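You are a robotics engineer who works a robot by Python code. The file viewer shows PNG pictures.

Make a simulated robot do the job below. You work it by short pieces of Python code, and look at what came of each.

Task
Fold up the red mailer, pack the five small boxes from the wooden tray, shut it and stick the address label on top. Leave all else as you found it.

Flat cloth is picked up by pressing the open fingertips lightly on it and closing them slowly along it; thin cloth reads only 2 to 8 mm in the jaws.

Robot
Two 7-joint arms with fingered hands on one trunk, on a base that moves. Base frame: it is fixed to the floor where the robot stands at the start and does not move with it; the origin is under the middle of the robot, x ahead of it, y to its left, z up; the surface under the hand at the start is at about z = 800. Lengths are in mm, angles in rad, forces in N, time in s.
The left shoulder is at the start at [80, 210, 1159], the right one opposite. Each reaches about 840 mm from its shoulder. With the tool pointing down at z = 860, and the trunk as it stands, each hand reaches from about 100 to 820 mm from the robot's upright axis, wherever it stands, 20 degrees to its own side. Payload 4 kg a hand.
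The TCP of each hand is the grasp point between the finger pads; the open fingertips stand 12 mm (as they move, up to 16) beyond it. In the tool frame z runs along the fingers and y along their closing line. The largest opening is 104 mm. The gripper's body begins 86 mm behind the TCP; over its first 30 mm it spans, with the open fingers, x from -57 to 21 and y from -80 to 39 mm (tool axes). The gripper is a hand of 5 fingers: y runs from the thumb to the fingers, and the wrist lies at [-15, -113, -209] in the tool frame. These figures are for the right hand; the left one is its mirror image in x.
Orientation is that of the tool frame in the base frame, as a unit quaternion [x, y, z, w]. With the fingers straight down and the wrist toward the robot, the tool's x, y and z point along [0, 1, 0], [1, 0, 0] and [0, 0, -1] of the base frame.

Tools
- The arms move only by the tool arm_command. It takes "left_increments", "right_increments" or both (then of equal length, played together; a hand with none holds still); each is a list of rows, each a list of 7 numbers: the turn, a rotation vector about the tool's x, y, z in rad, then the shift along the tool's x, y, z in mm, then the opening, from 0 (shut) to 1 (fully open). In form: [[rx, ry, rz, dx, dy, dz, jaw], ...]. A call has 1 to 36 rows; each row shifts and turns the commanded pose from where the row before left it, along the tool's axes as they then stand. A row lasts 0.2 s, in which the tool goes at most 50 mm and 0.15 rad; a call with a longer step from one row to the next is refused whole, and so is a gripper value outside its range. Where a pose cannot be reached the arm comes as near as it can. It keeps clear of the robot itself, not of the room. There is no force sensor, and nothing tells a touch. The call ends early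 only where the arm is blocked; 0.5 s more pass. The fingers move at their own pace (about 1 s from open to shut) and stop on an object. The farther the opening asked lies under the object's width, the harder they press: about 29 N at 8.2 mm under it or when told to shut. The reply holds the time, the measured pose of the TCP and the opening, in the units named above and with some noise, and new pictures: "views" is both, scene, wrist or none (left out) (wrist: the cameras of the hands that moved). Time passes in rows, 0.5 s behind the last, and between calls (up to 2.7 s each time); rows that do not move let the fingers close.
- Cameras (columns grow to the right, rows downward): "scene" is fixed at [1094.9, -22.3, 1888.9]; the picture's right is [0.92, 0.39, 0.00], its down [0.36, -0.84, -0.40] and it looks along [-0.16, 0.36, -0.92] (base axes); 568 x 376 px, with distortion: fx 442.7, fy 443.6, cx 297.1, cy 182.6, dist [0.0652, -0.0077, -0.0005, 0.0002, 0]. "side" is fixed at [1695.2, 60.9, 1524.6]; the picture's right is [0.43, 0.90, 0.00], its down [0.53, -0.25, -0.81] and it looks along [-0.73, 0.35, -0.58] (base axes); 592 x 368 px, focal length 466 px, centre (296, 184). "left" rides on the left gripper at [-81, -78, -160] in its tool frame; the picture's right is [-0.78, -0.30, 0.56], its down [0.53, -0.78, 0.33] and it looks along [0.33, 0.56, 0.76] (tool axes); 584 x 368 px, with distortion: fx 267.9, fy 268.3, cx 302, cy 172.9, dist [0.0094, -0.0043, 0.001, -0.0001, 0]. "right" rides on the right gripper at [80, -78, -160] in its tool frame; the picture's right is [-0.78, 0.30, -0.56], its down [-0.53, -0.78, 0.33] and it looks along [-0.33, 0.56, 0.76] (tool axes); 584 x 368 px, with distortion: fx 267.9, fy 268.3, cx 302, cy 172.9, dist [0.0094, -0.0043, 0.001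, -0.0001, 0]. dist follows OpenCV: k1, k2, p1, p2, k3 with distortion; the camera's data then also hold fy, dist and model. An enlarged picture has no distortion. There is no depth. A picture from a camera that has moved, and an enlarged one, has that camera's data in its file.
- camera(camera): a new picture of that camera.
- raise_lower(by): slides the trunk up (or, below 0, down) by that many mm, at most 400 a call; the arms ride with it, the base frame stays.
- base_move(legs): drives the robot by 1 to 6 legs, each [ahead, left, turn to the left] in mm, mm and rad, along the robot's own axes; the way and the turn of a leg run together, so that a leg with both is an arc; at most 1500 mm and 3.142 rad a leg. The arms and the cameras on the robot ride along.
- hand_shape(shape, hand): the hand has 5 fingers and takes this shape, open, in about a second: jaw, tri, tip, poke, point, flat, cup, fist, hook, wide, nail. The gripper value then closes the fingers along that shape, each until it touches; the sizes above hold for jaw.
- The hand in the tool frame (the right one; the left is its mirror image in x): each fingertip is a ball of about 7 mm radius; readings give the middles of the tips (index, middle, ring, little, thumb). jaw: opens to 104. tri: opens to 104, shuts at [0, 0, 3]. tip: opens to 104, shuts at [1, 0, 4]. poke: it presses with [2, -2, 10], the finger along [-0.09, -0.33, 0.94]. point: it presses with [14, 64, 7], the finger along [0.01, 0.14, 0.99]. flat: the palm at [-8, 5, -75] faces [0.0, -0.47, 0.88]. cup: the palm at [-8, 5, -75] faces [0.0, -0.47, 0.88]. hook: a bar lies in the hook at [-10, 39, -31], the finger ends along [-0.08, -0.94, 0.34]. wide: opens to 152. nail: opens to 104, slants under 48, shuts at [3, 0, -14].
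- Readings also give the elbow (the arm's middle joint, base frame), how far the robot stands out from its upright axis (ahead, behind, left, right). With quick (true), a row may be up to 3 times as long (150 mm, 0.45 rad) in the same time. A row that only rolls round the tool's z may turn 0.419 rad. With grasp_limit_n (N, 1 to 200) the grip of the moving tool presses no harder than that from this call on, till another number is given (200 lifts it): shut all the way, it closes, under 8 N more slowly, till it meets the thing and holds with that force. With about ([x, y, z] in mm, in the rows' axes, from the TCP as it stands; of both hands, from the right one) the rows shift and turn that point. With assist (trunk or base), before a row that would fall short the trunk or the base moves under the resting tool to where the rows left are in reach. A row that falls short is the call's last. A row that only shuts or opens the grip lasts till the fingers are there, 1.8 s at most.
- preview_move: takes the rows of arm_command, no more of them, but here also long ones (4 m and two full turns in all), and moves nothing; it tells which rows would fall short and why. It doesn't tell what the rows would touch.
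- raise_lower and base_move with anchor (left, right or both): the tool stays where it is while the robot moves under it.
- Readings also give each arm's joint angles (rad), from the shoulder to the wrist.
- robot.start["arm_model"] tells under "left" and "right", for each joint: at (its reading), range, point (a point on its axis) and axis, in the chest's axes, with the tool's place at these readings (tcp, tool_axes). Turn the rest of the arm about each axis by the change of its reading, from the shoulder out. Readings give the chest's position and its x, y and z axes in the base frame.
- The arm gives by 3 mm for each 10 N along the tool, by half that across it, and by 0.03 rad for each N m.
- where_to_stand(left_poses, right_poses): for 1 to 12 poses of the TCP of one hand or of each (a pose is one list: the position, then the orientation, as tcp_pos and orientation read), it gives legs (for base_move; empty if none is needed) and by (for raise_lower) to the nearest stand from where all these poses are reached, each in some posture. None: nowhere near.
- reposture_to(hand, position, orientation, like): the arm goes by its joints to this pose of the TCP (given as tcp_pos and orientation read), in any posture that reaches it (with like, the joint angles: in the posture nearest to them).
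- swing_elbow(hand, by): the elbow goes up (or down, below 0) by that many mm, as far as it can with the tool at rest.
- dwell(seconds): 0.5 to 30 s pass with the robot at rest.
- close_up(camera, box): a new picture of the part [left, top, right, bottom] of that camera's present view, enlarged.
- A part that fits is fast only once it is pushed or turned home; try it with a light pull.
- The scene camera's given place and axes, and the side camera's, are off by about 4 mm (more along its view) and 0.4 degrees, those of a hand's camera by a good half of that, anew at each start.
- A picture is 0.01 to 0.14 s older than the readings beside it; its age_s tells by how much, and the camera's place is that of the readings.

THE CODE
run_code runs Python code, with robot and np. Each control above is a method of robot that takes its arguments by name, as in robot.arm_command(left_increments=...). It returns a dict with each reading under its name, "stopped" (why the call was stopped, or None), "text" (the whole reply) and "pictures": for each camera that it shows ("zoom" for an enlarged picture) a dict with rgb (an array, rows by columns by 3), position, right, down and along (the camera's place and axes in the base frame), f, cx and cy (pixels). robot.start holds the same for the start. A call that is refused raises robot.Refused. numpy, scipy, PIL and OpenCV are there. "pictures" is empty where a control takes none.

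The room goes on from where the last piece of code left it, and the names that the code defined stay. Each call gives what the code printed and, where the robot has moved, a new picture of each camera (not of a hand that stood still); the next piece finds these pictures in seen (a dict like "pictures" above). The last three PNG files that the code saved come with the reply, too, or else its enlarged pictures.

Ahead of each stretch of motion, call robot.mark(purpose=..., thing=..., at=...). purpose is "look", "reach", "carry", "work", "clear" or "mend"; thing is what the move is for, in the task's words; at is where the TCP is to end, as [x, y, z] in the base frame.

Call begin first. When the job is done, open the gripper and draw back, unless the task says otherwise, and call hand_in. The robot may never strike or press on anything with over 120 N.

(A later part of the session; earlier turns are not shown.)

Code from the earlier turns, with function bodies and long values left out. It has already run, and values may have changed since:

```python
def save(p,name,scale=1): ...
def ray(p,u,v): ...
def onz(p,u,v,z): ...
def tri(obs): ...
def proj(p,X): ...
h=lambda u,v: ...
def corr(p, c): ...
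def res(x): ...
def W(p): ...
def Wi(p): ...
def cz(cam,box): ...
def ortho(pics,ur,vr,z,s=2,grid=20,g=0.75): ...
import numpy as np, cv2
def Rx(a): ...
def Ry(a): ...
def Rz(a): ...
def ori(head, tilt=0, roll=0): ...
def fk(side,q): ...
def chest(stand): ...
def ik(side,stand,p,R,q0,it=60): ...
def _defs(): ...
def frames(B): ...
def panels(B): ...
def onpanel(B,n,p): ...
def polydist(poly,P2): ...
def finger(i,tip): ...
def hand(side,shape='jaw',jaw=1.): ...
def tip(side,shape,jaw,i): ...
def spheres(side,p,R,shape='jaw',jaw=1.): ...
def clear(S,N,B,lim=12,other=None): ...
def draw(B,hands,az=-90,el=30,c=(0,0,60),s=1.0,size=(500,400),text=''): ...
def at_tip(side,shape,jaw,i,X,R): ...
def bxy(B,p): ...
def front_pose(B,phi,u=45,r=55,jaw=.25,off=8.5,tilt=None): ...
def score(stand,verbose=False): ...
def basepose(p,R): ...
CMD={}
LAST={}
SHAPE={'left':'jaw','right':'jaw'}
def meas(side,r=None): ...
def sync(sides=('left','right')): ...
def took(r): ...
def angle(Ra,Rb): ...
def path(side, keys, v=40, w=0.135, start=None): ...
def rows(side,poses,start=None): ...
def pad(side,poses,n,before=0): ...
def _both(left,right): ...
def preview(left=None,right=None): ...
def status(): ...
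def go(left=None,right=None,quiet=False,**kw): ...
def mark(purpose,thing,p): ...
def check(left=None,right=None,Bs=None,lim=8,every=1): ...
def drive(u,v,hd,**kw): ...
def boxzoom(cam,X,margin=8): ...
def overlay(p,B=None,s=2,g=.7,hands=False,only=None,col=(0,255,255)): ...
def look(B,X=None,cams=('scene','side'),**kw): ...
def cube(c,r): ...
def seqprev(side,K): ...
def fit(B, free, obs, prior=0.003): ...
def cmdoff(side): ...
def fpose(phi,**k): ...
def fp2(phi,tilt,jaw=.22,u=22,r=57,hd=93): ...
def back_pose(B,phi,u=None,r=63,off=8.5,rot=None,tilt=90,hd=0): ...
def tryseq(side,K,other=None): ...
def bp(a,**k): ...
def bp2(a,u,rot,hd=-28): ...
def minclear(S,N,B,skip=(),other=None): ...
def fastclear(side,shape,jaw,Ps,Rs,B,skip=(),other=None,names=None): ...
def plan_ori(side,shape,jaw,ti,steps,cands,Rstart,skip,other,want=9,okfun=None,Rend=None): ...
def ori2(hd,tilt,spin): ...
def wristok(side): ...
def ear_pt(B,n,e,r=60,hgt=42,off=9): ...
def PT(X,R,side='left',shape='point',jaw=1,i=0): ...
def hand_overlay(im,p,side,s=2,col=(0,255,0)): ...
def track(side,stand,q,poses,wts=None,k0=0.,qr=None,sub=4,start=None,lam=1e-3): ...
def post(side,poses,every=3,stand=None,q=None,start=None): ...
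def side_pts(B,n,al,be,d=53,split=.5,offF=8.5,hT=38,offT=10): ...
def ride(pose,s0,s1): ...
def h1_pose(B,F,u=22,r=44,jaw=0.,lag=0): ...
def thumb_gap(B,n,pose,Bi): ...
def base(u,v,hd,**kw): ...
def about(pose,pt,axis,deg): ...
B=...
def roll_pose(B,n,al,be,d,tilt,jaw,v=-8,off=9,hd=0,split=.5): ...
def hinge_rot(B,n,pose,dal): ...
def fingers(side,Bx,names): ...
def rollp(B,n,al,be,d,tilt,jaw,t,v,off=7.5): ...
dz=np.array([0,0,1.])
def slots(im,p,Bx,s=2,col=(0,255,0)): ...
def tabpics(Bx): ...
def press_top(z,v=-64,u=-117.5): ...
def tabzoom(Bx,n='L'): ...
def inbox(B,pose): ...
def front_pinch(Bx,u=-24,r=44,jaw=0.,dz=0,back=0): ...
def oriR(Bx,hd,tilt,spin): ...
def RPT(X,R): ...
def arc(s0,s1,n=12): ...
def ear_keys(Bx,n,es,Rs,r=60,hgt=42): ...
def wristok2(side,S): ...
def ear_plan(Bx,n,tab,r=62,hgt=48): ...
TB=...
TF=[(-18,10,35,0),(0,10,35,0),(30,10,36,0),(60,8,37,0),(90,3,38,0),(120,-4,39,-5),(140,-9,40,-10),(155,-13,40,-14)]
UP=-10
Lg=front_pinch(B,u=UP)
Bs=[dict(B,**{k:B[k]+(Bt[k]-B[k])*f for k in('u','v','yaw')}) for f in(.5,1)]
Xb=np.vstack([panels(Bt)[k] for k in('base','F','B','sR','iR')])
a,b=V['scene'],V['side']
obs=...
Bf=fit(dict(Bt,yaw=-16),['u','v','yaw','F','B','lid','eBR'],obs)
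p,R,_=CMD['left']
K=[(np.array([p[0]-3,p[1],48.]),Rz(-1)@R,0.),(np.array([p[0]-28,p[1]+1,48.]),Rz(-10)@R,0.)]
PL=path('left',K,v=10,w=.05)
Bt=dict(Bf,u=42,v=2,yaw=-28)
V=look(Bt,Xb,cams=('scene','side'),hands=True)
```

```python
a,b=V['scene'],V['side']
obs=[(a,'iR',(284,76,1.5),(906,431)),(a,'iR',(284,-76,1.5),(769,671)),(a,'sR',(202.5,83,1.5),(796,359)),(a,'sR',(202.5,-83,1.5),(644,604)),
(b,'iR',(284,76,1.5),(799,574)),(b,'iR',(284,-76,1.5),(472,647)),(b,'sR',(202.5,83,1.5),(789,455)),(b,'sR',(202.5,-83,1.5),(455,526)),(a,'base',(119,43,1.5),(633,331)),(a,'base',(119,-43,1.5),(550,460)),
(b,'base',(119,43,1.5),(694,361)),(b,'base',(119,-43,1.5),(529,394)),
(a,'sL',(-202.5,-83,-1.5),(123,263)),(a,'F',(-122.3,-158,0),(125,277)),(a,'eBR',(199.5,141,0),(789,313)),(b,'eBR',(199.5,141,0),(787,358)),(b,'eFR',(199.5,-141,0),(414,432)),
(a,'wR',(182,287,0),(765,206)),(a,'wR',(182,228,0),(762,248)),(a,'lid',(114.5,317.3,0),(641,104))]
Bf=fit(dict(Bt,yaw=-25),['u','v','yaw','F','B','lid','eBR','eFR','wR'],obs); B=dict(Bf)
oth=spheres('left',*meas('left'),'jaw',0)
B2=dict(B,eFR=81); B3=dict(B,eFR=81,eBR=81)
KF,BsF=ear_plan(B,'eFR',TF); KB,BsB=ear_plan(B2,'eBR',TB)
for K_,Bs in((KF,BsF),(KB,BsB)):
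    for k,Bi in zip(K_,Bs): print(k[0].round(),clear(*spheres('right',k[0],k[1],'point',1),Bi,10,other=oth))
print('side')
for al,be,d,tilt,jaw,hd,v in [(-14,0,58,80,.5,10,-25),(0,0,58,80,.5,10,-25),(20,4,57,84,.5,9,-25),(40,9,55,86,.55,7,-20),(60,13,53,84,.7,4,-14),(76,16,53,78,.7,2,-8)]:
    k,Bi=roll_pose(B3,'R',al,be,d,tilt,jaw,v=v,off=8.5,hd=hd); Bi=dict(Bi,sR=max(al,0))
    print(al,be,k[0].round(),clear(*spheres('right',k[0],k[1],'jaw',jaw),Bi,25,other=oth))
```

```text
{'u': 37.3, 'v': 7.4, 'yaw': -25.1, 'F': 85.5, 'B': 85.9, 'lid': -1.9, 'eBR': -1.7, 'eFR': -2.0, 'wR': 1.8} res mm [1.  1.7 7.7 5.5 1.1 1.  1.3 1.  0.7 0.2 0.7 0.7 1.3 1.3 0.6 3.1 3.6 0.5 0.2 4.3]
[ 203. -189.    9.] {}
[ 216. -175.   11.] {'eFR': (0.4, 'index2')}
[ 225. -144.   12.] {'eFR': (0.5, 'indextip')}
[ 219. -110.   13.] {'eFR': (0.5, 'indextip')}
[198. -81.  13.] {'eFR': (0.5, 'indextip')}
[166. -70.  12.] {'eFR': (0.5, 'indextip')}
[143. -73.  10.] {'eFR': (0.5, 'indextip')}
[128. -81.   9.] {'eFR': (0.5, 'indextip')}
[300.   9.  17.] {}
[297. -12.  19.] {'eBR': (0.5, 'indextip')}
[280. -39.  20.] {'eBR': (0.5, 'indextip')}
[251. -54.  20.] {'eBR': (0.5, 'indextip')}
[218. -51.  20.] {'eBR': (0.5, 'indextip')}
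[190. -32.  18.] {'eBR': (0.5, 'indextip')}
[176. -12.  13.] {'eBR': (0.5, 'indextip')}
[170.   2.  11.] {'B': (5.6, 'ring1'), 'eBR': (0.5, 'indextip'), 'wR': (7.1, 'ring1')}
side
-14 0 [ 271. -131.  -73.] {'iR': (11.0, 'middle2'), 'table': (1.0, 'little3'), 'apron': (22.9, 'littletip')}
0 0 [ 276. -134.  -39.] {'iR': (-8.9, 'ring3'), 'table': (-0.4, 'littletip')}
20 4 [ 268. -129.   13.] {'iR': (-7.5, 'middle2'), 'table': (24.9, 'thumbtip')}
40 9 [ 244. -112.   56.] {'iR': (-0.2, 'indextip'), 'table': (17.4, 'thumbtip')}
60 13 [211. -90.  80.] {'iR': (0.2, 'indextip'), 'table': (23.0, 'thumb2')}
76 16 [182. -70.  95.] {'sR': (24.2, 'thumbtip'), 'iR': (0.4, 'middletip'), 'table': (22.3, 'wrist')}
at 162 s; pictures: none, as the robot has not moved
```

```python
def ek(Bx,n,e,hgt,hd,t,sp,r=62,v=None):
    X_,_=ear_pt(Bx,n,e,r,hgt); k=RPT(X_,oriR(Bx,hd,t,sp)); return k if v is None else (*k,v)
SHAPE['right']='point'
KF_=[(*KF[0],30)]+[(*k,22) for k in KF[1:]]
PF=path('right',KF_)
KX=[ek(B,'eFR',146,64,-13,40,-14,v=20),ek(B,'eFR',122,88,-14,38,-16,v=25),RPT(bxy(B,[175,-5,100]),oriR(B,-22,34,-28)),RPT(bxy(B,[222,72,76]),oriR(B,-30,30,-40)),(*RPT(bxy(B,[212,106,56]),oriR(B,-30,30,-40)),28),(*KB[0],22)]
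PX=path('right',KX,v=36,start=PF[-1])
PB=path('right',[(*k,22) for k in KB[1:]],start=PX[-1])
def ear_of(Bx,n,pose):
    X_=pose[0]+pose[1]@tip('right','point',1,0); Rr,t=frames(Bx)[n[1]]; L=(X_-t)@Rr
    return float(np.degrees(np.arctan2(L[2],L[0]-122.3))+8)%360
def chk(P_,Bfun,lim=7):
    for i,k in enumerate(P_):
        Bi=Bfun(k); c=clear(*spheres('right',k[0],k[1],SHAPE['right'],k[2]),Bi,lim,other=oth)
        print(i,k[0].round(),{n:round(Bi[n]) for n in('eFR','eBR')},c)
f=lambda e:e if e<200 else 0
chk(PF,lambda k:dict(B,eFR=f(ear_of(B,'eFR',k)) if k[0][2]<20 else 0))
print(); chk(PX,lambda k:dict(B,eFR=max(81,f(ear_of(B,'eFR',k))) if k[0][2]<35 and k[0][0]<170 else 81))
print(); chk(PB,lambda k:dict(B2,eBR=f(ear_of(B,'eBR',k))))
post('right',PF+PX+PB,every=6); SHAPE['right']='jaw'
```

```text
0 [ 214. -233.   39.] {'eFR': 0, 'eBR': -2} {}
1 [ 205. -213.   20.] {'eFR': 0, 'eBR': -2} {}
2 [ 203. -195.   10.] {'eFR': 0, 'eBR': -2} {}
3 [ 211. -180.   10.] {'eFR': 0, 'eBR': -2} {}
4 [ 221. -162.   11.] {'eFR': 12, 'eBR': -2} {'eFR': (0.2, 'indextip')}
5 [ 225. -142.   12.] {'eFR': 31, 'eBR': -2} {'eFR': (0.2, 'indextip')}
6 [ 222. -122.   13.] {'eFR': 49, 'eBR': -2} {'eFR': (0.1, 'indextip')}
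7 [ 216. -103.   13.] {'eFR': 66, 'eBR': -2} {'eFR': (0.3, 'indextip')}
8 [203. -85.  13.] {'eFR': 84, 'eBR': -2} {'eFR': (0.3, 'indextip')}
9 [187. -75.  13.] {'eFR': 101, 'eBR': -2} {'eFR': (0.2, 'indextip')}
10 [167. -70.  12.] {'eFR': 119, 'eBR': -2} {'eFR': (0.2, 'indextip')}
11 [146. -72.  10.] {'eFR': 137, 'eBR': -2} {'eFR': (0.2, 'indextip')}
12 [128. -81.   9.] {'eFR': 155, 'eBR': -2} {'eFR': (0.2, 'indextip')}

0 [136. -77.  25.] {'eFR': 146, 'eBR': -2} {'eFR': (0.2, 'indextip')}
1 [151. -76.  45.] {'eFR': 81, 'eBR': -2} {'eFR': (-1.1, 'thumb3')}
2 [173. -77.  55.] {'eFR': 81, 'eBR': -2} {}
3 [207. -86.  61.] {'eFR': 81, 'eBR': -2} {}
4 [243. -92.  63.] {'eFR': 81, 'eBR': -2} {}
5 [278. -84.  60.] {'eFR': 81, 'eBR': -2} {}
6 [310. -63.  52.] {'eFR': 81, 'eBR': -2} {}
7 [324. -42.  43.] {'eFR': 81, 'eBR': -2} {}
8 [327. -18.  28.] {'eFR': 81, 'eBR': -2} {}
9 [321.  -2.  21.] {'eFR': 81, 'eBR': -2} {}
10 [300.   9.  17.] {'eFR': 81, 'eBR': -2} {}

0 [297. -12.  19.] {'eFR': 81, 'eBR': 0} {'eBR': (0.8, 'indextip')}
1 [287. -32.  20.] {'eFR': 81, 'eBR': 20} {'eBR': (0.2, 'indextip')}
2 [272. -46.  20.] {'eFR': 81, 'eBR': 39} {'eBR': (0.2, 'indextip')}
3 [251. -54.  20.] {'eFR': 81, 'eBR': 59} {'eBR': (0.2, 'indextip')}
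4 [230. -52.  20.] {'eFR': 81, 'eBR': 79} {'eBR': (0.0, 'indextip')}
5 [210. -48.  20.] {'eFR': 81, 'eBR': 98} {'eBR': (0.3, 'indextip')}
6 [192. -34.  18.] {'eFR': 81, 'eBR': 117} {'eBR': (0.2, 'indextip')}
7 [179. -17.  15.] {'eFR': 81, 'eBR': 135} {'eBR': (0.2, 'indextip')}
8 [170.   2.  11.] {'eFR': 81, 'eBR': 155} {'B': (5.6, 'ring1'), 'eBR': (0.2, 'indextip')}
  right 0 [-0.1, -0.35, 0.21, 2.05, 1.18, -1.03, -1.2] elbow [ 375. -651.   85.] wrist [ 388. -357.  145.] err 0.0
  right 6 [-0.07, 0.1, 0.28, 1.59, 1.19, -1.22, -1.33] elbow [ 356. -520.   59.] wrist [ 410. -229.  113.] err 0.0
  right 12 [-0.17, 0.38, 0.22, 1.2, 1.23, -1.23, -1.32] elbow [ 339. -440.   74.] wrist [ 342. -140.   96.] err 0.0
  right 18 [0.14, 0.52, 0.27, 1.31, 1.04, -1.67, -1.04] elbow [ 371. -399.   89.] wrist [ 478. -133.  181.] err 0.0
  right 24 [0.19, 0.76, 0.23, 0.83, 0.93, -1.55, -1.18] elbow [ 389. -339.  129.] wrist [490. -57. 151.] err 0.0
  right 30 [-0.08, 0.45, 0.23, 1.25, 1.02, -1.21, -1.18] elbow [ 346. -419.   81.] wrist [ 379. -125.  136.] err 0.0
  right 32 [-0.17, 0.43, 0.25, 1.18, 1.12, -0.93, -1.34] elbow [ 336. -427.   79.] wrist [ 347. -127.  106.] err 0.0
at 162 s; pictures: none, as the robot has not moved
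```

```python
KX=[ek(B,'eFR',148,66,-13,40,-14,v=22),ek(B,'eFR',132,98,-14,38,-16,v=28),RPT(bxy(B,[170,-5,108]),oriR(B,-22,34,-28)),RPT(bxy(B,[224,72,78]),oriR(B,-30,30,-40))]
PX=path('right',KX,v=38,start=PF[-1])
mark('reach','red mailer: far front ear',KF[0][0])
took(robot.hand_shape(shape='point',hand='right')); SHAPE['right']='point'
go(None,PF[:3],quiet=True) if False else None
mark('work','red mailer: fold the far front ear in',KF[-1][0])
go(None,PF+PX)
V=look(B2,Xb,cams=('scene','side'),hands=True,only=('base','F','B','eFR','eBR','sR','iR','wR'))
```

```text
left at [ -7.  -65.6  45.8] off [1.8 1.3 2.8] rot 0.008 w 0.1 q [0.2, 0.52, -0.17, 1.54, 0.56, -1.47, -0.64] elbow [ -97.4 -414.3   88.1]
right at [324.2 -46.4  47.4] off [ 0.4  2.5 -0.4] rot 0.011 w 0.0 q [0.25, 0.69, 0.24, 1.06, 0.96, -1.7, -1.09] elbow [ 395.2 -359.7  117.1]
clock 168.2 stand [ 153.4 -614.9   91.8    0.4]
at 168 s; pictures: scene, right, side, a.png, b.png
```

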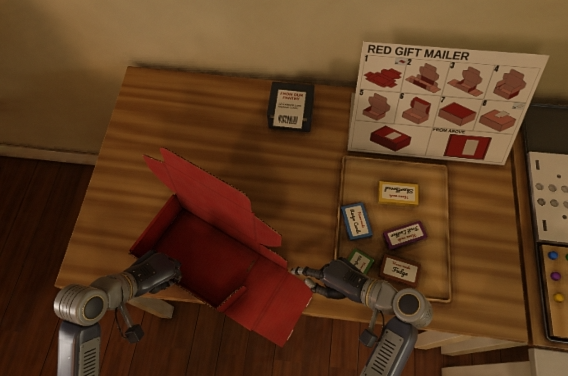

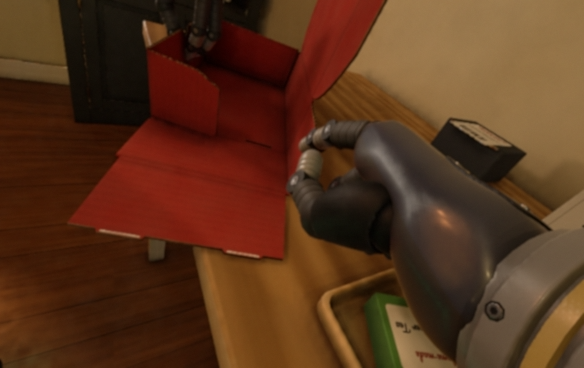

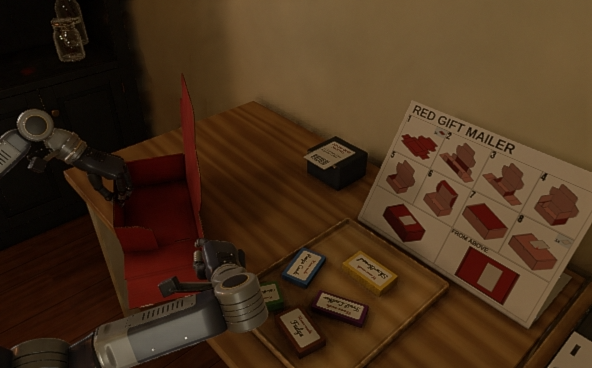

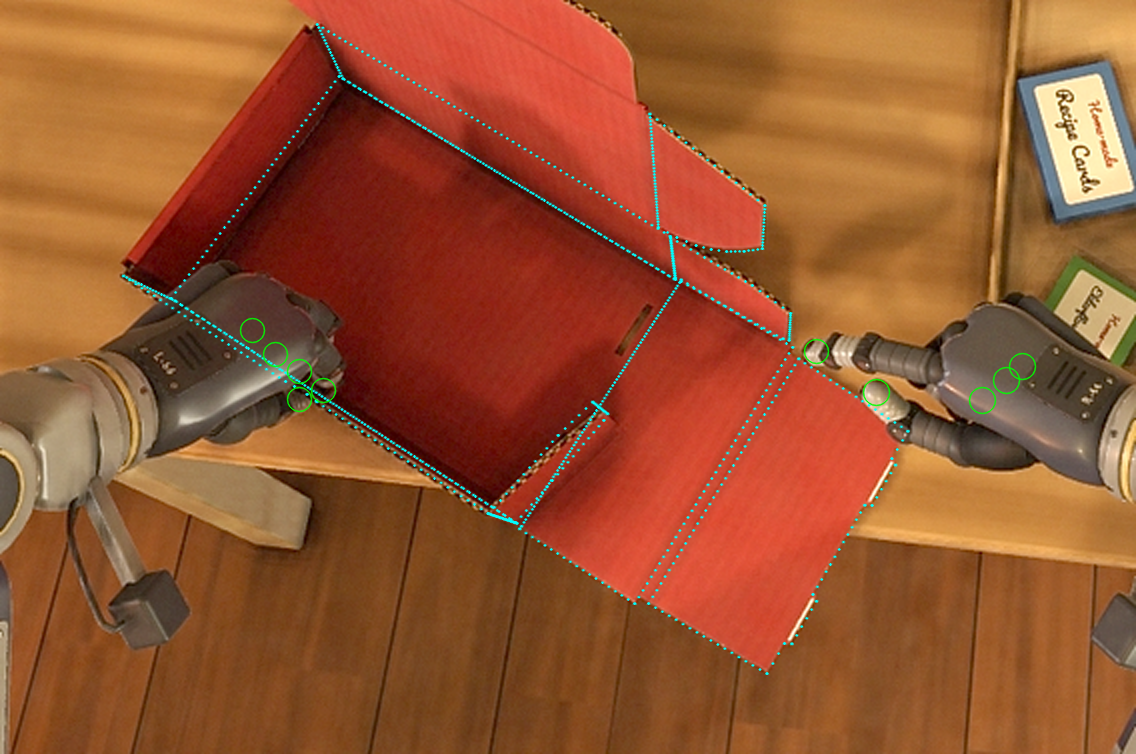

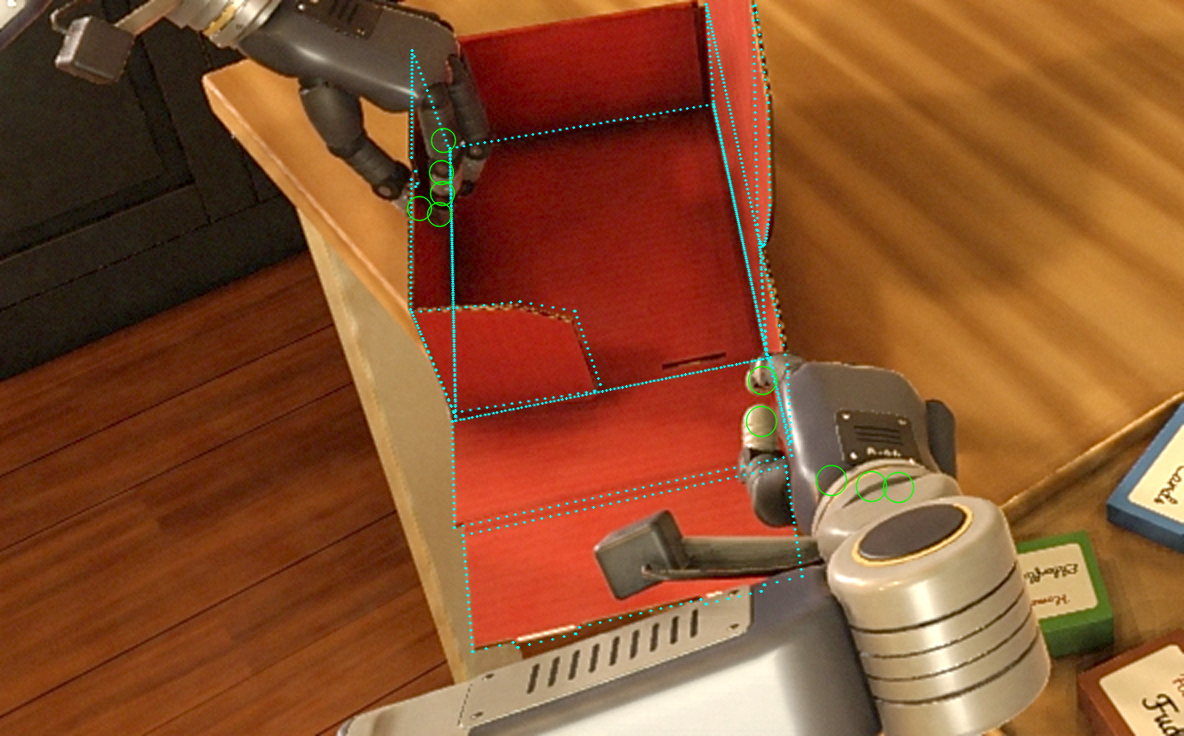

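```python
B2=dict(B,eFR=76); B3=dict(B,eFR=76,eBR=79)
TB2=TB[:-1]+[(153,16,38,0),(162,24,40,0)]
KB,BsB=ear_plan(B2,'eBR',TB2)
PB=path('right',[(*RPT(bxy(B,[212,106,57]),oriR(B,-30,30,-40)),28),(*KB[0],22)]+[(*k,22) for k in KB[1:]])
VR=-35
def rp(al,be,d,tilt,jaw,hd=0,off=8.5,Bx=None): return roll_pose(Bx or B3,'R',al,be,d,tilt,jaw,v=VR,off=off,hd=hd)
k0=rp(-14,0,58,80,.6,10)[0]
du=Rz(B['yaw'])@[1,0,0]; dv=Rz(B['yaw'])@[0,1,0]
pre=(k0[0]+du*75-dv*10+dz*50,k0[1],1.)
KX=[ek(B2,'eBR',152,66,20,39,0,v=22),ek(B2,'eBR',132,98,16,40,0,v=28),RPT(bxy(B,[175,5,110]),oriR(B,12,48,0)),(pre[0]+dz*70-du*25+dv*10,oriR(B,10,66,0),1),pre]
PX=path('right',KX,v=44,start=PB[-1])
chk(PB,lambda k:dict(B2,eBR=f(ear_of(B,'eBR',k)) if k[0][2]<21 else 0))
print(); chk(PX,lambda k:dict(B2,eBR=max(79,f(ear_of(B,'eBR',k))) if k[0][2]<35 and k[0][0]<200 else 79),lim=14)
print('jaw at pre',clear(*spheres('right',pre[0],pre[1],'jaw',1),B3,30))
post('right',PB+PX,every=6); preview(None,PB+PX);
```

```text
0 [327. -24.  33.] {'eFR': 76, 'eBR': 0} {}
1 [324.  -6.  24.] {'eFR': 76, 'eBR': 0} {}
2 [304.   8.  18.] {'eFR': 76, 'eBR': 0} {}
3 [298.  -1.  18.] {'eFR': 76, 'eBR': 0} {}
4 [293. -23.  19.] {'eFR': 76, 'eBR': 10} {'eBR': (0.3, 'indextip')}
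5 [280. -39.  20.] {'eFR': 76, 'eBR': 30} {'eBR': (0.2, 'indextip')}
6 [262. -51.  20.] {'eFR': 76, 'eBR': 49} {'eBR': (0.3, 'indextip')}
7 [242. -53.  20.] {'eFR': 76, 'eBR': 68} {'eBR': (0.1, 'indextip')}
8 [221. -51.  20.] {'eFR': 76, 'eBR': 87} {'eBR': (0.1, 'indextip')}
9 [203. -43.  19.] {'eFR': 76, 'eBR': 105} {'eBR': (0.3, 'indextip')}
10 [188. -29.  17.] {'eFR': 76, 'eBR': 123} {'eBR': (0.2, 'indextip')}
11 [176. -12.  13.] {'eFR': 76, 'eBR': 140} {'eBR': (0.2, 'indextip')}
12 [169.  -1.  11.] {'eFR': 76, 'eBR': 154} {'eBR': (0.2, 'indextip')}
13 [164.   3.   9.] {'eFR': 76, 'eBR': 162} {'eBR': (0.2, 'indextip')}

0 [168.  -4.  28.] {'eFR': 76, 'eBR': 152} {'eFR': (12.7, 'thumb2'), 'eBR': (0.2, 'indextip'), 'wR': (9.1, 'little1')}
1 [175. -14.  56.] {'eFR': 76, 'eBR': 79} {'eBR': (-3.0, 'thumb2'), 'wR': (5.8, 'little1')}
2 [192. -32.  61.] {'eFR': 76, 'eBR': 79} {}
3 [227. -64.  61.] {'eFR': 76, 'eBR': 79} {}
4 [258. -97.  60.] {'eFR': 76, 'eBR': 79} {}
5 [ 289. -133.   54.] {'eFR': 76, 'eBR': 79} {}
6 [ 311. -160.   43.] {'eFR': 76, 'eBR': 79} {}
7 [ 324. -174.   18.] {'eFR': 76, 'eBR': 79} {}
8 [ 331. -182.  -28.] {'eFR': 76, 'eBR': 79} {}
jaw at pre {}
  right 0 [0.26, 0.75, 0.23, 0.89, 0.94, -1.63, -1.16] elbow [ 401. -343.  128.] wrist [520. -69. 166.] err 0.0
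  right 6 [0.1, 0.55, 0.24, 1.16, 0.98, -1.51, -1.1] elbow [ 368. -390.   93.] wrist [ 454. -108.  150.] err 0.0
  right 12 [-0.18, 0.4, 0.24, 1.21, 1.11, -0.89, -1.31] elbow [ 337. -435.   75.] wrist [ 342. -136.  105.] err 0.0
  right 18 [-0.0, 0.15, 0.38, 1.5, 1.47, -1.28, -1.5] elbow [ 354. -505.   60.] wrist [ 456. -225.  100.] err 0.0
  right 22 [0.25, 0.19, 0.57, 0.76, 1.78, -1.91, -2.14] elbow [ 360. -490.   61.] wrist [ 524. -299. -103.] err 0.0
23 rows: every row is in reach
at 168 s; pictures: scene, side
```

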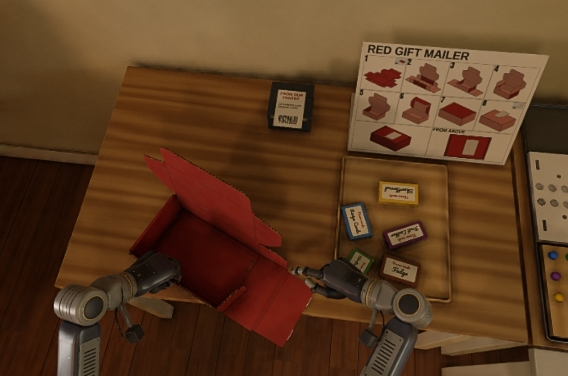

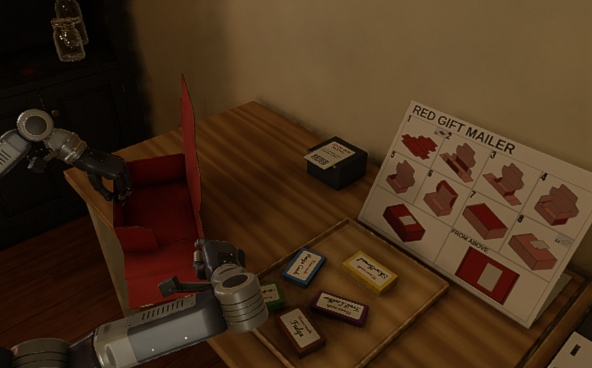

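```python
k0=rp(-14,0,58,80,.6,18)[0]
pre=(k0[0]+du*70-dv*14+dz*35,k0[1],1.)
KX=[ek(B2,'eBR',156,68,24,39,0,v=22,r=65),ek(B2,'eBR',140,106,24,40,0,v=28,r=74),RPT(bxy(B,[165,0,114]),oriR(B,20,48,0)),(pre[0]+dz*85-du*25+dv*10,oriR(B,18,66,0),1),pre]
PX=path('right',KX,v=44,start=PB[-1])
chk(PX,lambda k:dict(B2,eBR=max(79,f(ear_of(B,'eBR',k))) if k[0][2]<35 and k[0][0]<200 else 79),lim=14)
TS_=[(-14,0,58,80,.6,18),(0,0,58,80,.6,18),(20,4,56,84,.6,15),(40,9,55,86,.62,11),(60,13,54,84,.68,7),(76,16,54,78,.7,3),(83,24,53,70,.7,0),(83,50,50,58,.7,0),(83,78,47,44,.7,0)]
KS=[]
for t_ in TS_:
    k,Bi=rp(*t_); KS.append(k); Bi=dict(Bi,sR=max(t_[0],0))
    print(t_[:2],k[0].round(),thumb_gap(B3,'R',k,Bi),clear(*spheres('right',k[0],k[1],'jaw',k[2]),Bi,14,other=oth))
PS=path('right',KS,v=25,start=pre)
post('right',PB+PX+PS,every=5);
```

```text
0 [163.  -2.  27.] {'eFR': 76, 'eBR': 157} {'B': (12.3, 'ring1'), 'eFR': (7.7, 'thumb2'), 'eBR': (0.5, 'indextip'), 'wR': (9.7, 'little1')}
1 [161.  -9.  51.] {'eFR': 76, 'eBR': 79} {'eFR': (4.8, 'thumb2'), 'eBR': (-3.8, 'thumb2'), 'wR': (8.8, 'little1')}
2 [160. -20.  69.] {'eFR': 76, 'eBR': 79} {'eFR': (13.1, 'thumb2')}
3 [178. -41.  68.] {'eFR': 76, 'eBR': 79} {'eFR': (11.8, 'thumb2')}
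4 [212. -70.  66.] {'eFR': 76, 'eBR': 79} {}
5 [242. -98.  63.] {'eFR': 76, 'eBR': 79} {}
6 [ 271. -128.   58.] {'eFR': 76, 'eBR': 79} {}
7 [ 296. -155.   49.] {'eFR': 76, 'eBR': 79} {}
8 [ 310. -170.   35.] {'eFR': 76, 'eBR': 79} {}
9 [ 320. -180.    2.] {'eFR': 76, 'eBR': 79} {}
10 [ 324. -184.  -43.] {'eFR': 76, 'eBR': 79} {}
(-14, 0) [ 266. -142.  -78.] (150, np.float64(108.5)) {'iR': (12.0, 'middle2')}
(0, 0) [ 272. -145.  -44.] (156, np.float64(74.4)) {'iR': (-8.2, 'index2')}
(20, 4) [ 263. -139.    8.] (123, np.float64(69.7)) {'iR': (-6.2, 'middle2')}
(40, 9) [ 238. -126.   53.] (94, np.float64(54.4)) {'iR': (-0.4, 'indextip')}
(60, 13) [ 202. -109.   82.] (70, np.float64(37.1)) {'iR': (-0.1, 'indextip')}
(76, 16) [171. -94.  96.] (60, np.float64(22.4)) {'iR': (0.4, 'indextip')}
(83, 24) [154. -86.  98.] (58, np.float64(16.2)) {'iR': (0.0, 'middletip')}
(83, 50) [141. -80.  92.] (55, np.float64(11.0)) {'eFR': (8.9, 'thumbtip'), 'sR': (12.5, 'thumbtip'), 'iR': (-0.0, 'middletip')}
(83, 78) [134. -77.  80.] (49, np.float64(12.8)) {'eFR': (10.2, 'thumbtip'), 'iR': (-0.0, 'middletip')}
  right 0 [0.26, 0.75, 0.23, 0.89, 0.94, -1.63, -1.16] elbow [ 401. -343.  128.] wrist [520. -69. 166.] err 0.0
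  right 5 [0.15, 0.63, 0.23, 1.05, 0.96, -1.55, -1.12] elbow [ 377. -370.  105.] wrist [473. -89. 151.] err 0.0
  right 10 [-0.08, 0.45, 0.21, 1.24, 1.03, -1.18, -1.2] elbow [ 346. -419.   80.] wrist [ 374. -124.  132.] err 0.0
  right 15 [-0.27, 0.33, 0.23, 1.43, 0.94, -0.76, -1.03] elbow [ 335. -457.   69.] wrist [ 317. -166.  141.] err 0.0
  right 20 [-0.06, -0.06, 0.41, 1.61, 1.67, -1.12, -1.61] elbow [ 358. -568.   61.] wrist [ 452. -282.   77.] err 0.0
  right 25 [0.1, 0.17, 0.57, 0.62, 1.91, -1.77, -2.38] elbow [ 354. -496.   61.] wrist [ 470. -307. -142.] err 0.0
  right 30 [-0.1, 0.11, 0.54, 0.87, 2.11, -1.61, -2.26] elbow [ 350. -516.   59.] wrist [ 445. -277.  -96.] err 0.0
  right 35 [-0.22, 0.17, 0.45, 1.12, 2.13, -1.41, -2.03] elbow [ 346. -501.   61.] wrist [ 396. -213.   -8.] err 0.0
  right 40 [-0.19, 0.32, 0.27, 1.4, 1.4, -1.19, -1.42] elbow [ 341. -458.   68.] wrist [ 356. -164.  128.] err 0.0
  right 41 [-0.19, 0.35, 0.23, 1.43, 1.23, -1.2, -1.28] elbow [ 340. -449.   71.] wrist [ 346. -159.  151.] err 0.0
at 168 s; pictures: none, as the robot has not moved
```

```python
mark('work','red mailer: fold the far back ear in',KB[-1][0])
go(None,PB+PX[:3],quiet=True) if False else None
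go(None,PB+PX)
V=look(B3,Xb,cams=('scene','side'),hands=True,only=('base','F','B','eFR','eBR','sR','iR','wR'))
```

```text
left at [ -7.4 -65.5  45.8] off [1.4 1.4 2.8] rot 0.01 w 0.1 q [0.2, 0.52, -0.17, 1.54, 0.56, -1.47, -0.64] elbow [ -94.3 -419.3   87.9]
right at [ 323.7 -185.1  -43.2] off [-0.1 -0.8 -0.2] rot 0.011 w 96.0 q [0.15, 0.08, 0.56, 0.8, 1.95, -1.8, -2.25] elbow [ 351.5 -523.7   61.1]
clock 173.7 stand [ 153.4 -614.9   91.8    1.1]
at 174 s; pictures: scene, right, side, a.png, b.png
```

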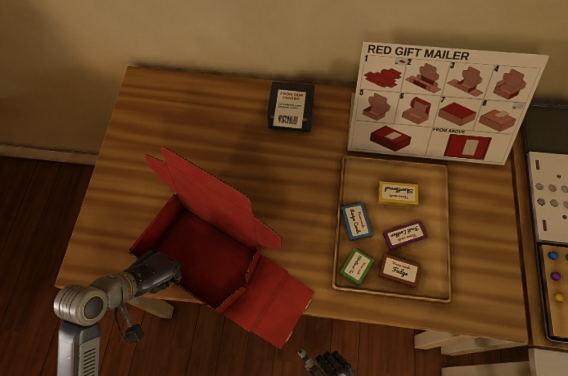

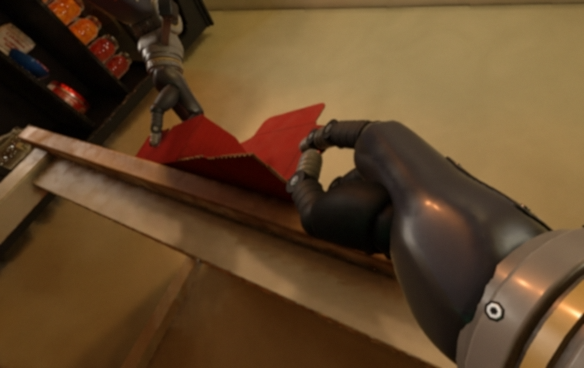

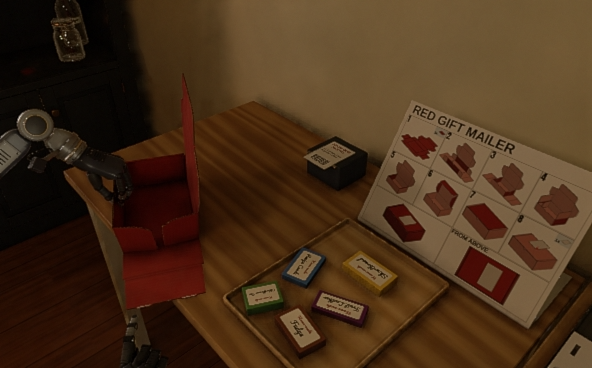

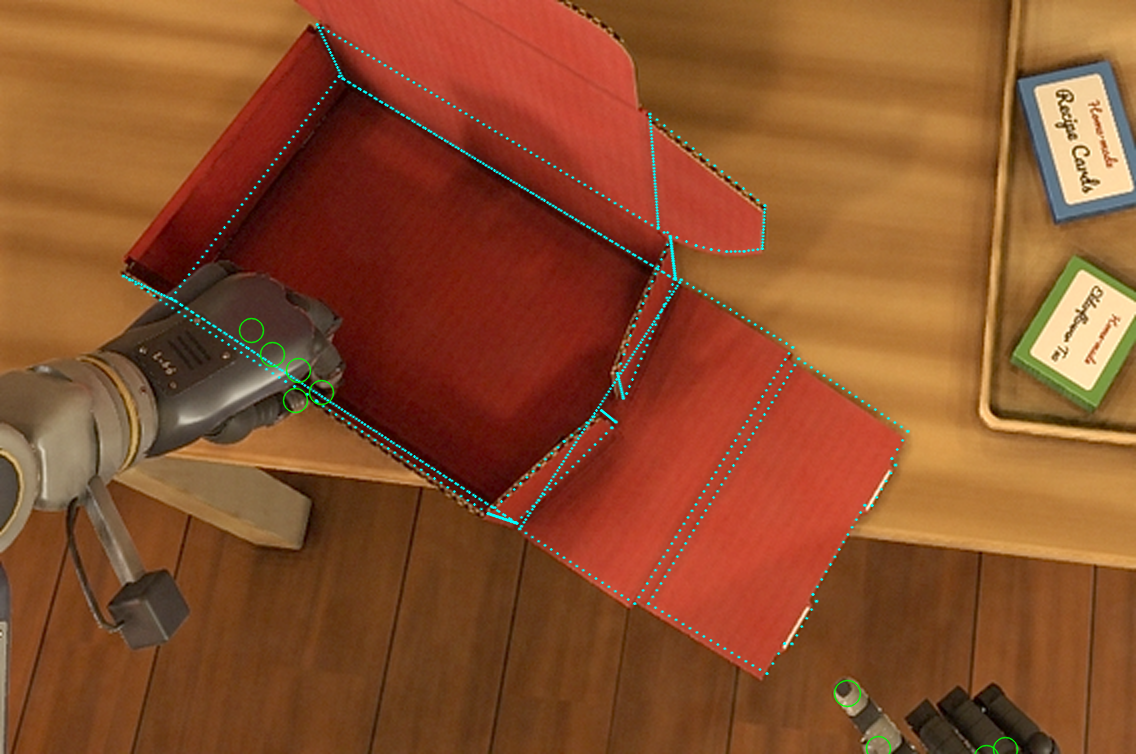

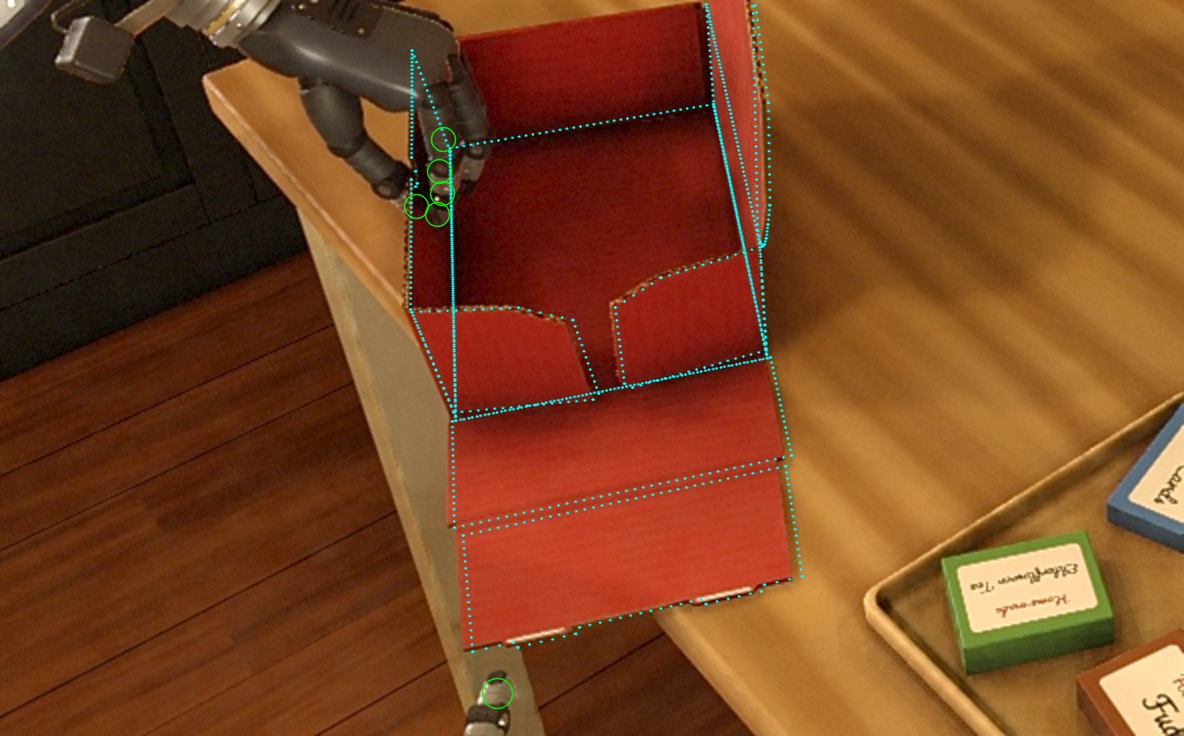

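```python
a,b=V['scene'],V['side']
obs=[(a,'iR',(284,76,1.5),(904,438)),(a,'iR',(284,-76,1.5),(763,680)),(a,'sR',(202.5,-83,1.5),(632,608)),
(b,'iR',(284,76,1.5),(791,578)),(b,'iR',(284,-76,1.5),(464,650)),(b,'sR',(202.5,83,1.5),(785,457)),(b,'sR',(202.5,-83,1.5),(448,527)),(a,'sL',(-202.5,-83,-1.5),(124,260)),(a,'F',(-122.3,-158,0),(125,274))]
B=fit(B,['u','v','yaw'],obs); B3=dict(B,eFR=76,eBR=80); du=Rz(B['yaw'])@[1,0,0]; dv=Rz(B['yaw'])@[0,1,0]
mark('reach','red mailer: far side panel',rp(*TS_[0])[0][0])
took(robot.hand_shape(shape='jaw',hand='right')); SHAPE['right']='jaw'; CMD['right']=(*CMD['right'][:2],1.)
KS=[rp(*t_)[0] for t_ in TS_[:6]]
p,R,_=CMD['right']
PS=path('right',[(p-dz*30-du*22,R,.75,32),(*KS[0],30)]+[(*k,24) for k in KS[1:]])
for i,k in enumerate(PS[:6]): print(i,k[0].round(),clear(*spheres('right',k[0],k[1],'jaw',max(k[2],1-.25*i)),B3,12))
preview(None,PS)
mark('work','red mailer: fold the far side wall up',KS[-1][0])
go(None,PS)
Bn=rp(*TS_[5])[1]
XR=np.vstack([panels(Bn)[k] for k in('sR','iR','eFR','eBR')]+[cube(bxy(B,[90,0,40]),(30,30,40))])
V=look(Bn,XR,cams=('scene','side','left'),hands=True,only=('base','F','B','eFR','eBR','sR','iR'))
```

```text
{'u': 38.1, 'v': 6.9, 'yaw': -25.9} res mm [1.7 0.5 0.7 1.2 0.9 0.4 0.6 1.1 0.7]
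0 [ 308. -177.  -70.] {}
1 [ 284. -160.  -76.] {}
2 [ 265. -146.  -78.] {'iR': (12.0, 'middle2')}
3 [ 269. -148.  -57.] {'iR': (-3.8, 'middle2')}
4 [ 270. -148.  -33.] {'iR': (-5.6, 'middletip')}
5 [ 266. -145.  -10.] {}
13 rows: every row is in reach
left at [ -9.6 -66.1  45.7] off [-0.9  0.9  2.7] rot 0.012 w 0.1 q [0.2, 0.52, -0.16, 1.53, 0.56, -1.47, -0.65] elbow [ -94.3 -419.3   87.9]
right at [171.1 -95.4  97. ] off [0.8 1.4 1.5] rot 0.004 w 75.5 q [-0.22, 0.21, 0.38, 1.2, 2.01, -1.31, -1.91] elbow [ 342.8 -489.7   61.3]
clock 177.8 stand [ 153.4 -614.9   91.8    1.1]
at 178 s; pictures: scene, right, side, a.png, b.png, c.png
```

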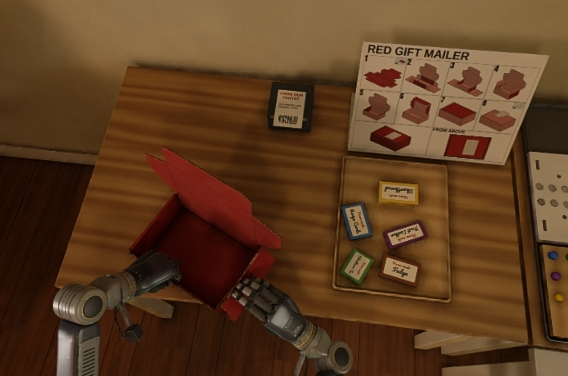

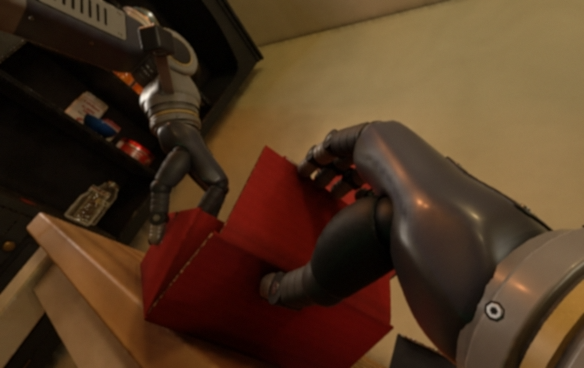

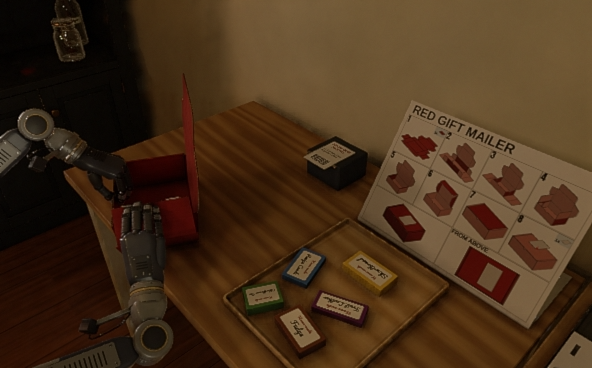

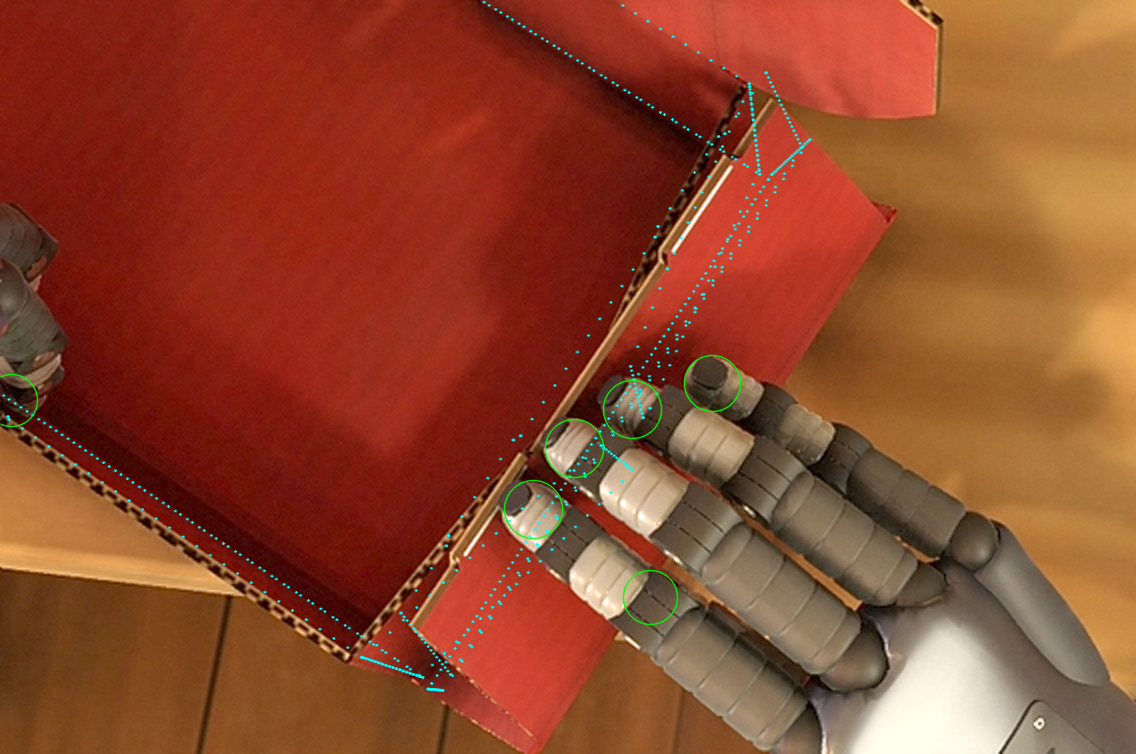

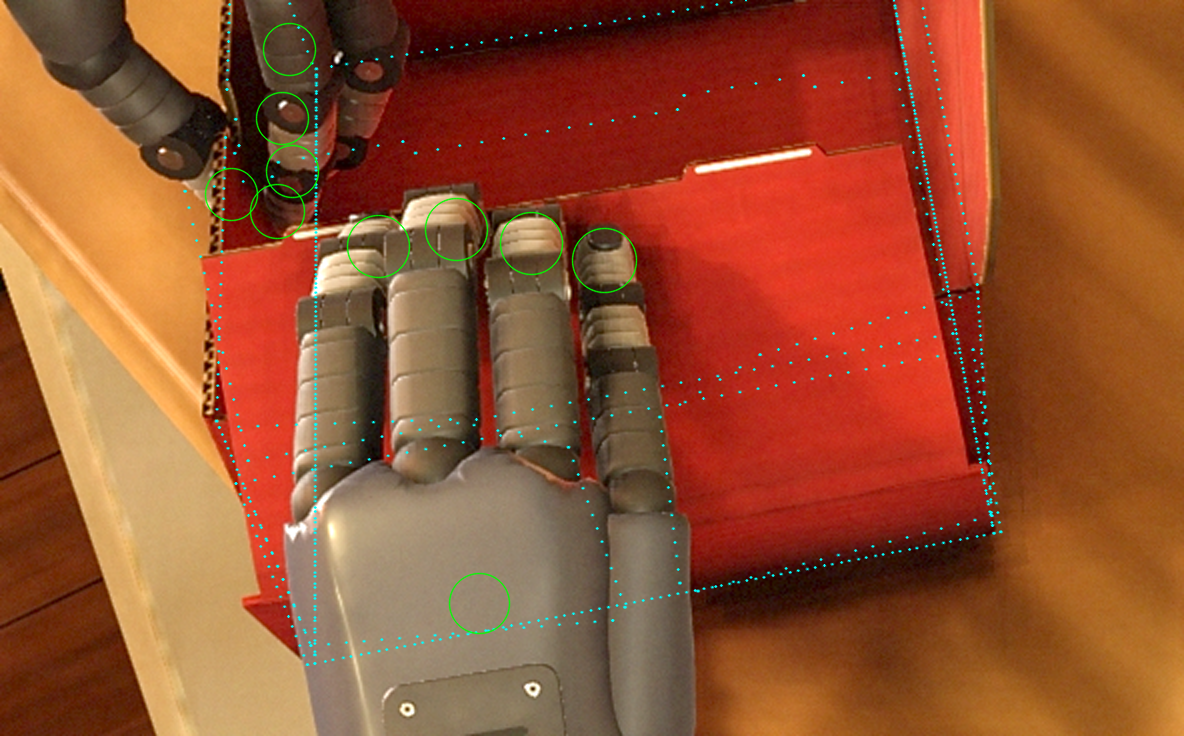

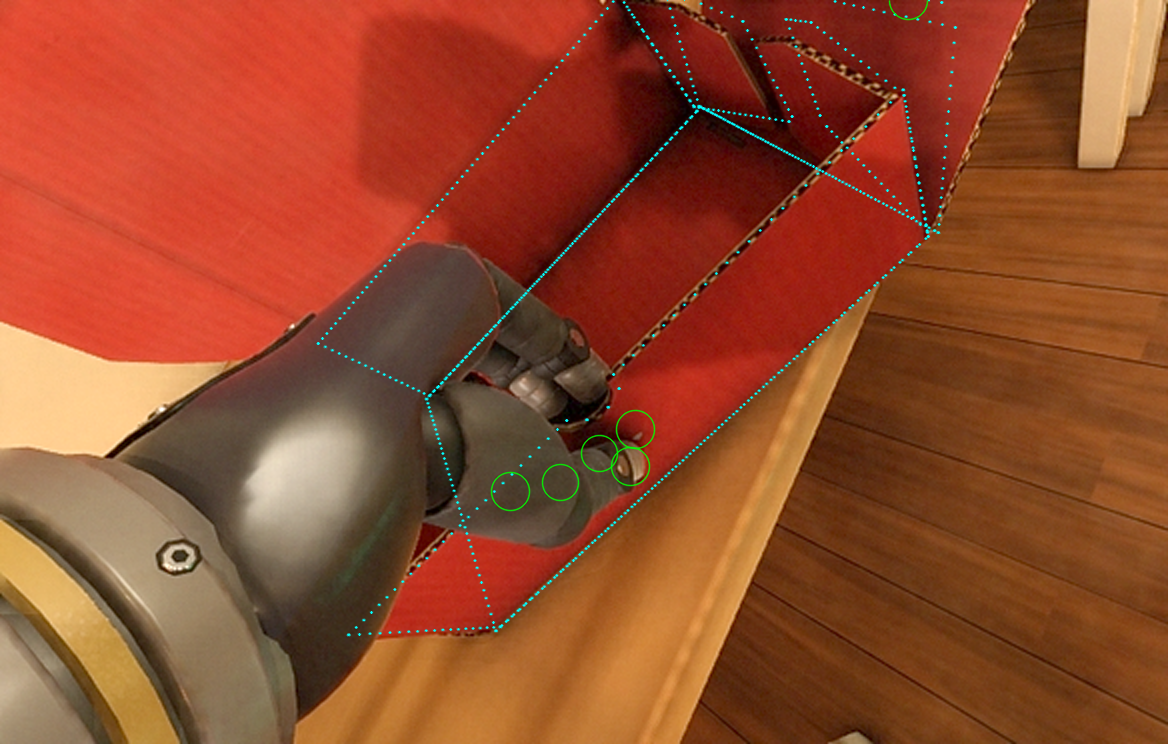

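```python
a,b,c=V['scene'],V['side'],V['left']
obs=[(a,'iR',(284,76,-1.5),(777,103)),(a,'iR',(284,-76,-1.5),(417,627)),(a,'iR',(209,79,-1.5),(886,221)),(a,'sR',(202.5,83,-1.5),(895,211)),(a,'iR',(209,-79,-1.5),(537,745)),
(b,'iR',(284,76,-1.5),(902,146)),(b,'iR',(284,-76,-1.5),(202,258)),(b,'sR',(202.5,83,-1.5),(989,467)),(b,'sR',(202.5,-83,-1.5),(243,603)),(b,'iR',(209,79,-1.5),(969,465)),
(a,'F',(122.3,-158,0),(347,657)),(b,'F',(122.3,-158,0),(208,416)),(c,'F',(122.3,-158,0),(893,98)),(c,'F',(122.3,-81.3,-1.5),(927,234)),(c,'F',(-122.3,-81.3,-1.5),(497,630)),(a,'B',(122.3,158.3,0),(748,84)),
(c,'eFR',(175,-152.5,0),(790,42)),(c,'eBR',(199.5,141,0),(728,35)),(c,'eBR',(199.5,88.5,0),(771,107))]
Bf=fit(dict(Bn,sR=57,pR=27,iR=27,eFR=86,eBR=86),['u','v','yaw','F','B','sR','pR','iR','eFR','eBR'],obs)
fingers('right',Bf,('sR','iR'))
save(overlay(a,Bf,hands=True,only=('base','F','B','eFR','eBR','sR','iR')),'a.png')
save(overlay(cz('right',[100,80,460,307]),Bf,hands=True,only=('base','F','sR','iR')),'b.png')
```

```text
{'u': 36.8, 'v': 8.2, 'yaw': -26.5, 'F': 85.0, 'B': 84.5, 'sR': 53.6, 'pR': 21.0, 'iR': 37.7, 'eFR': 83.6, 'eBR': 84.6} res mm [ 0.5  1.   1.7  0.3  1.3  0.4  0.8  0.4  0.4  3.   0.6  0.6  1.6  3.8  0.6  1.4  0.1  1.2 10.1]
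tips [[5.7, 45.6, 3.7], [-11.1, 46.9, 3.9], [-26.7, 43.2, -0.7], [-42.6, 42.5, -13.0], [0.8, -46.7, 2.8]] w 75.5
sR [[254.0, -38.1, 60.3], [255.2, -21.3, 60.8], [256.5, -5.9, 54.5], [265.6, 9.5, 45.3], [193.3, -33.8, -9.3]]
iR [[282.1, -38.1, -8.7], [283.2, -21.3, -9.4], [278.5, -5.9, -13.9], [275.4, 9.5, -26.4], [191.1, -33.8, 7.0]]
at 178 s; pictures: a.png, b.png
```

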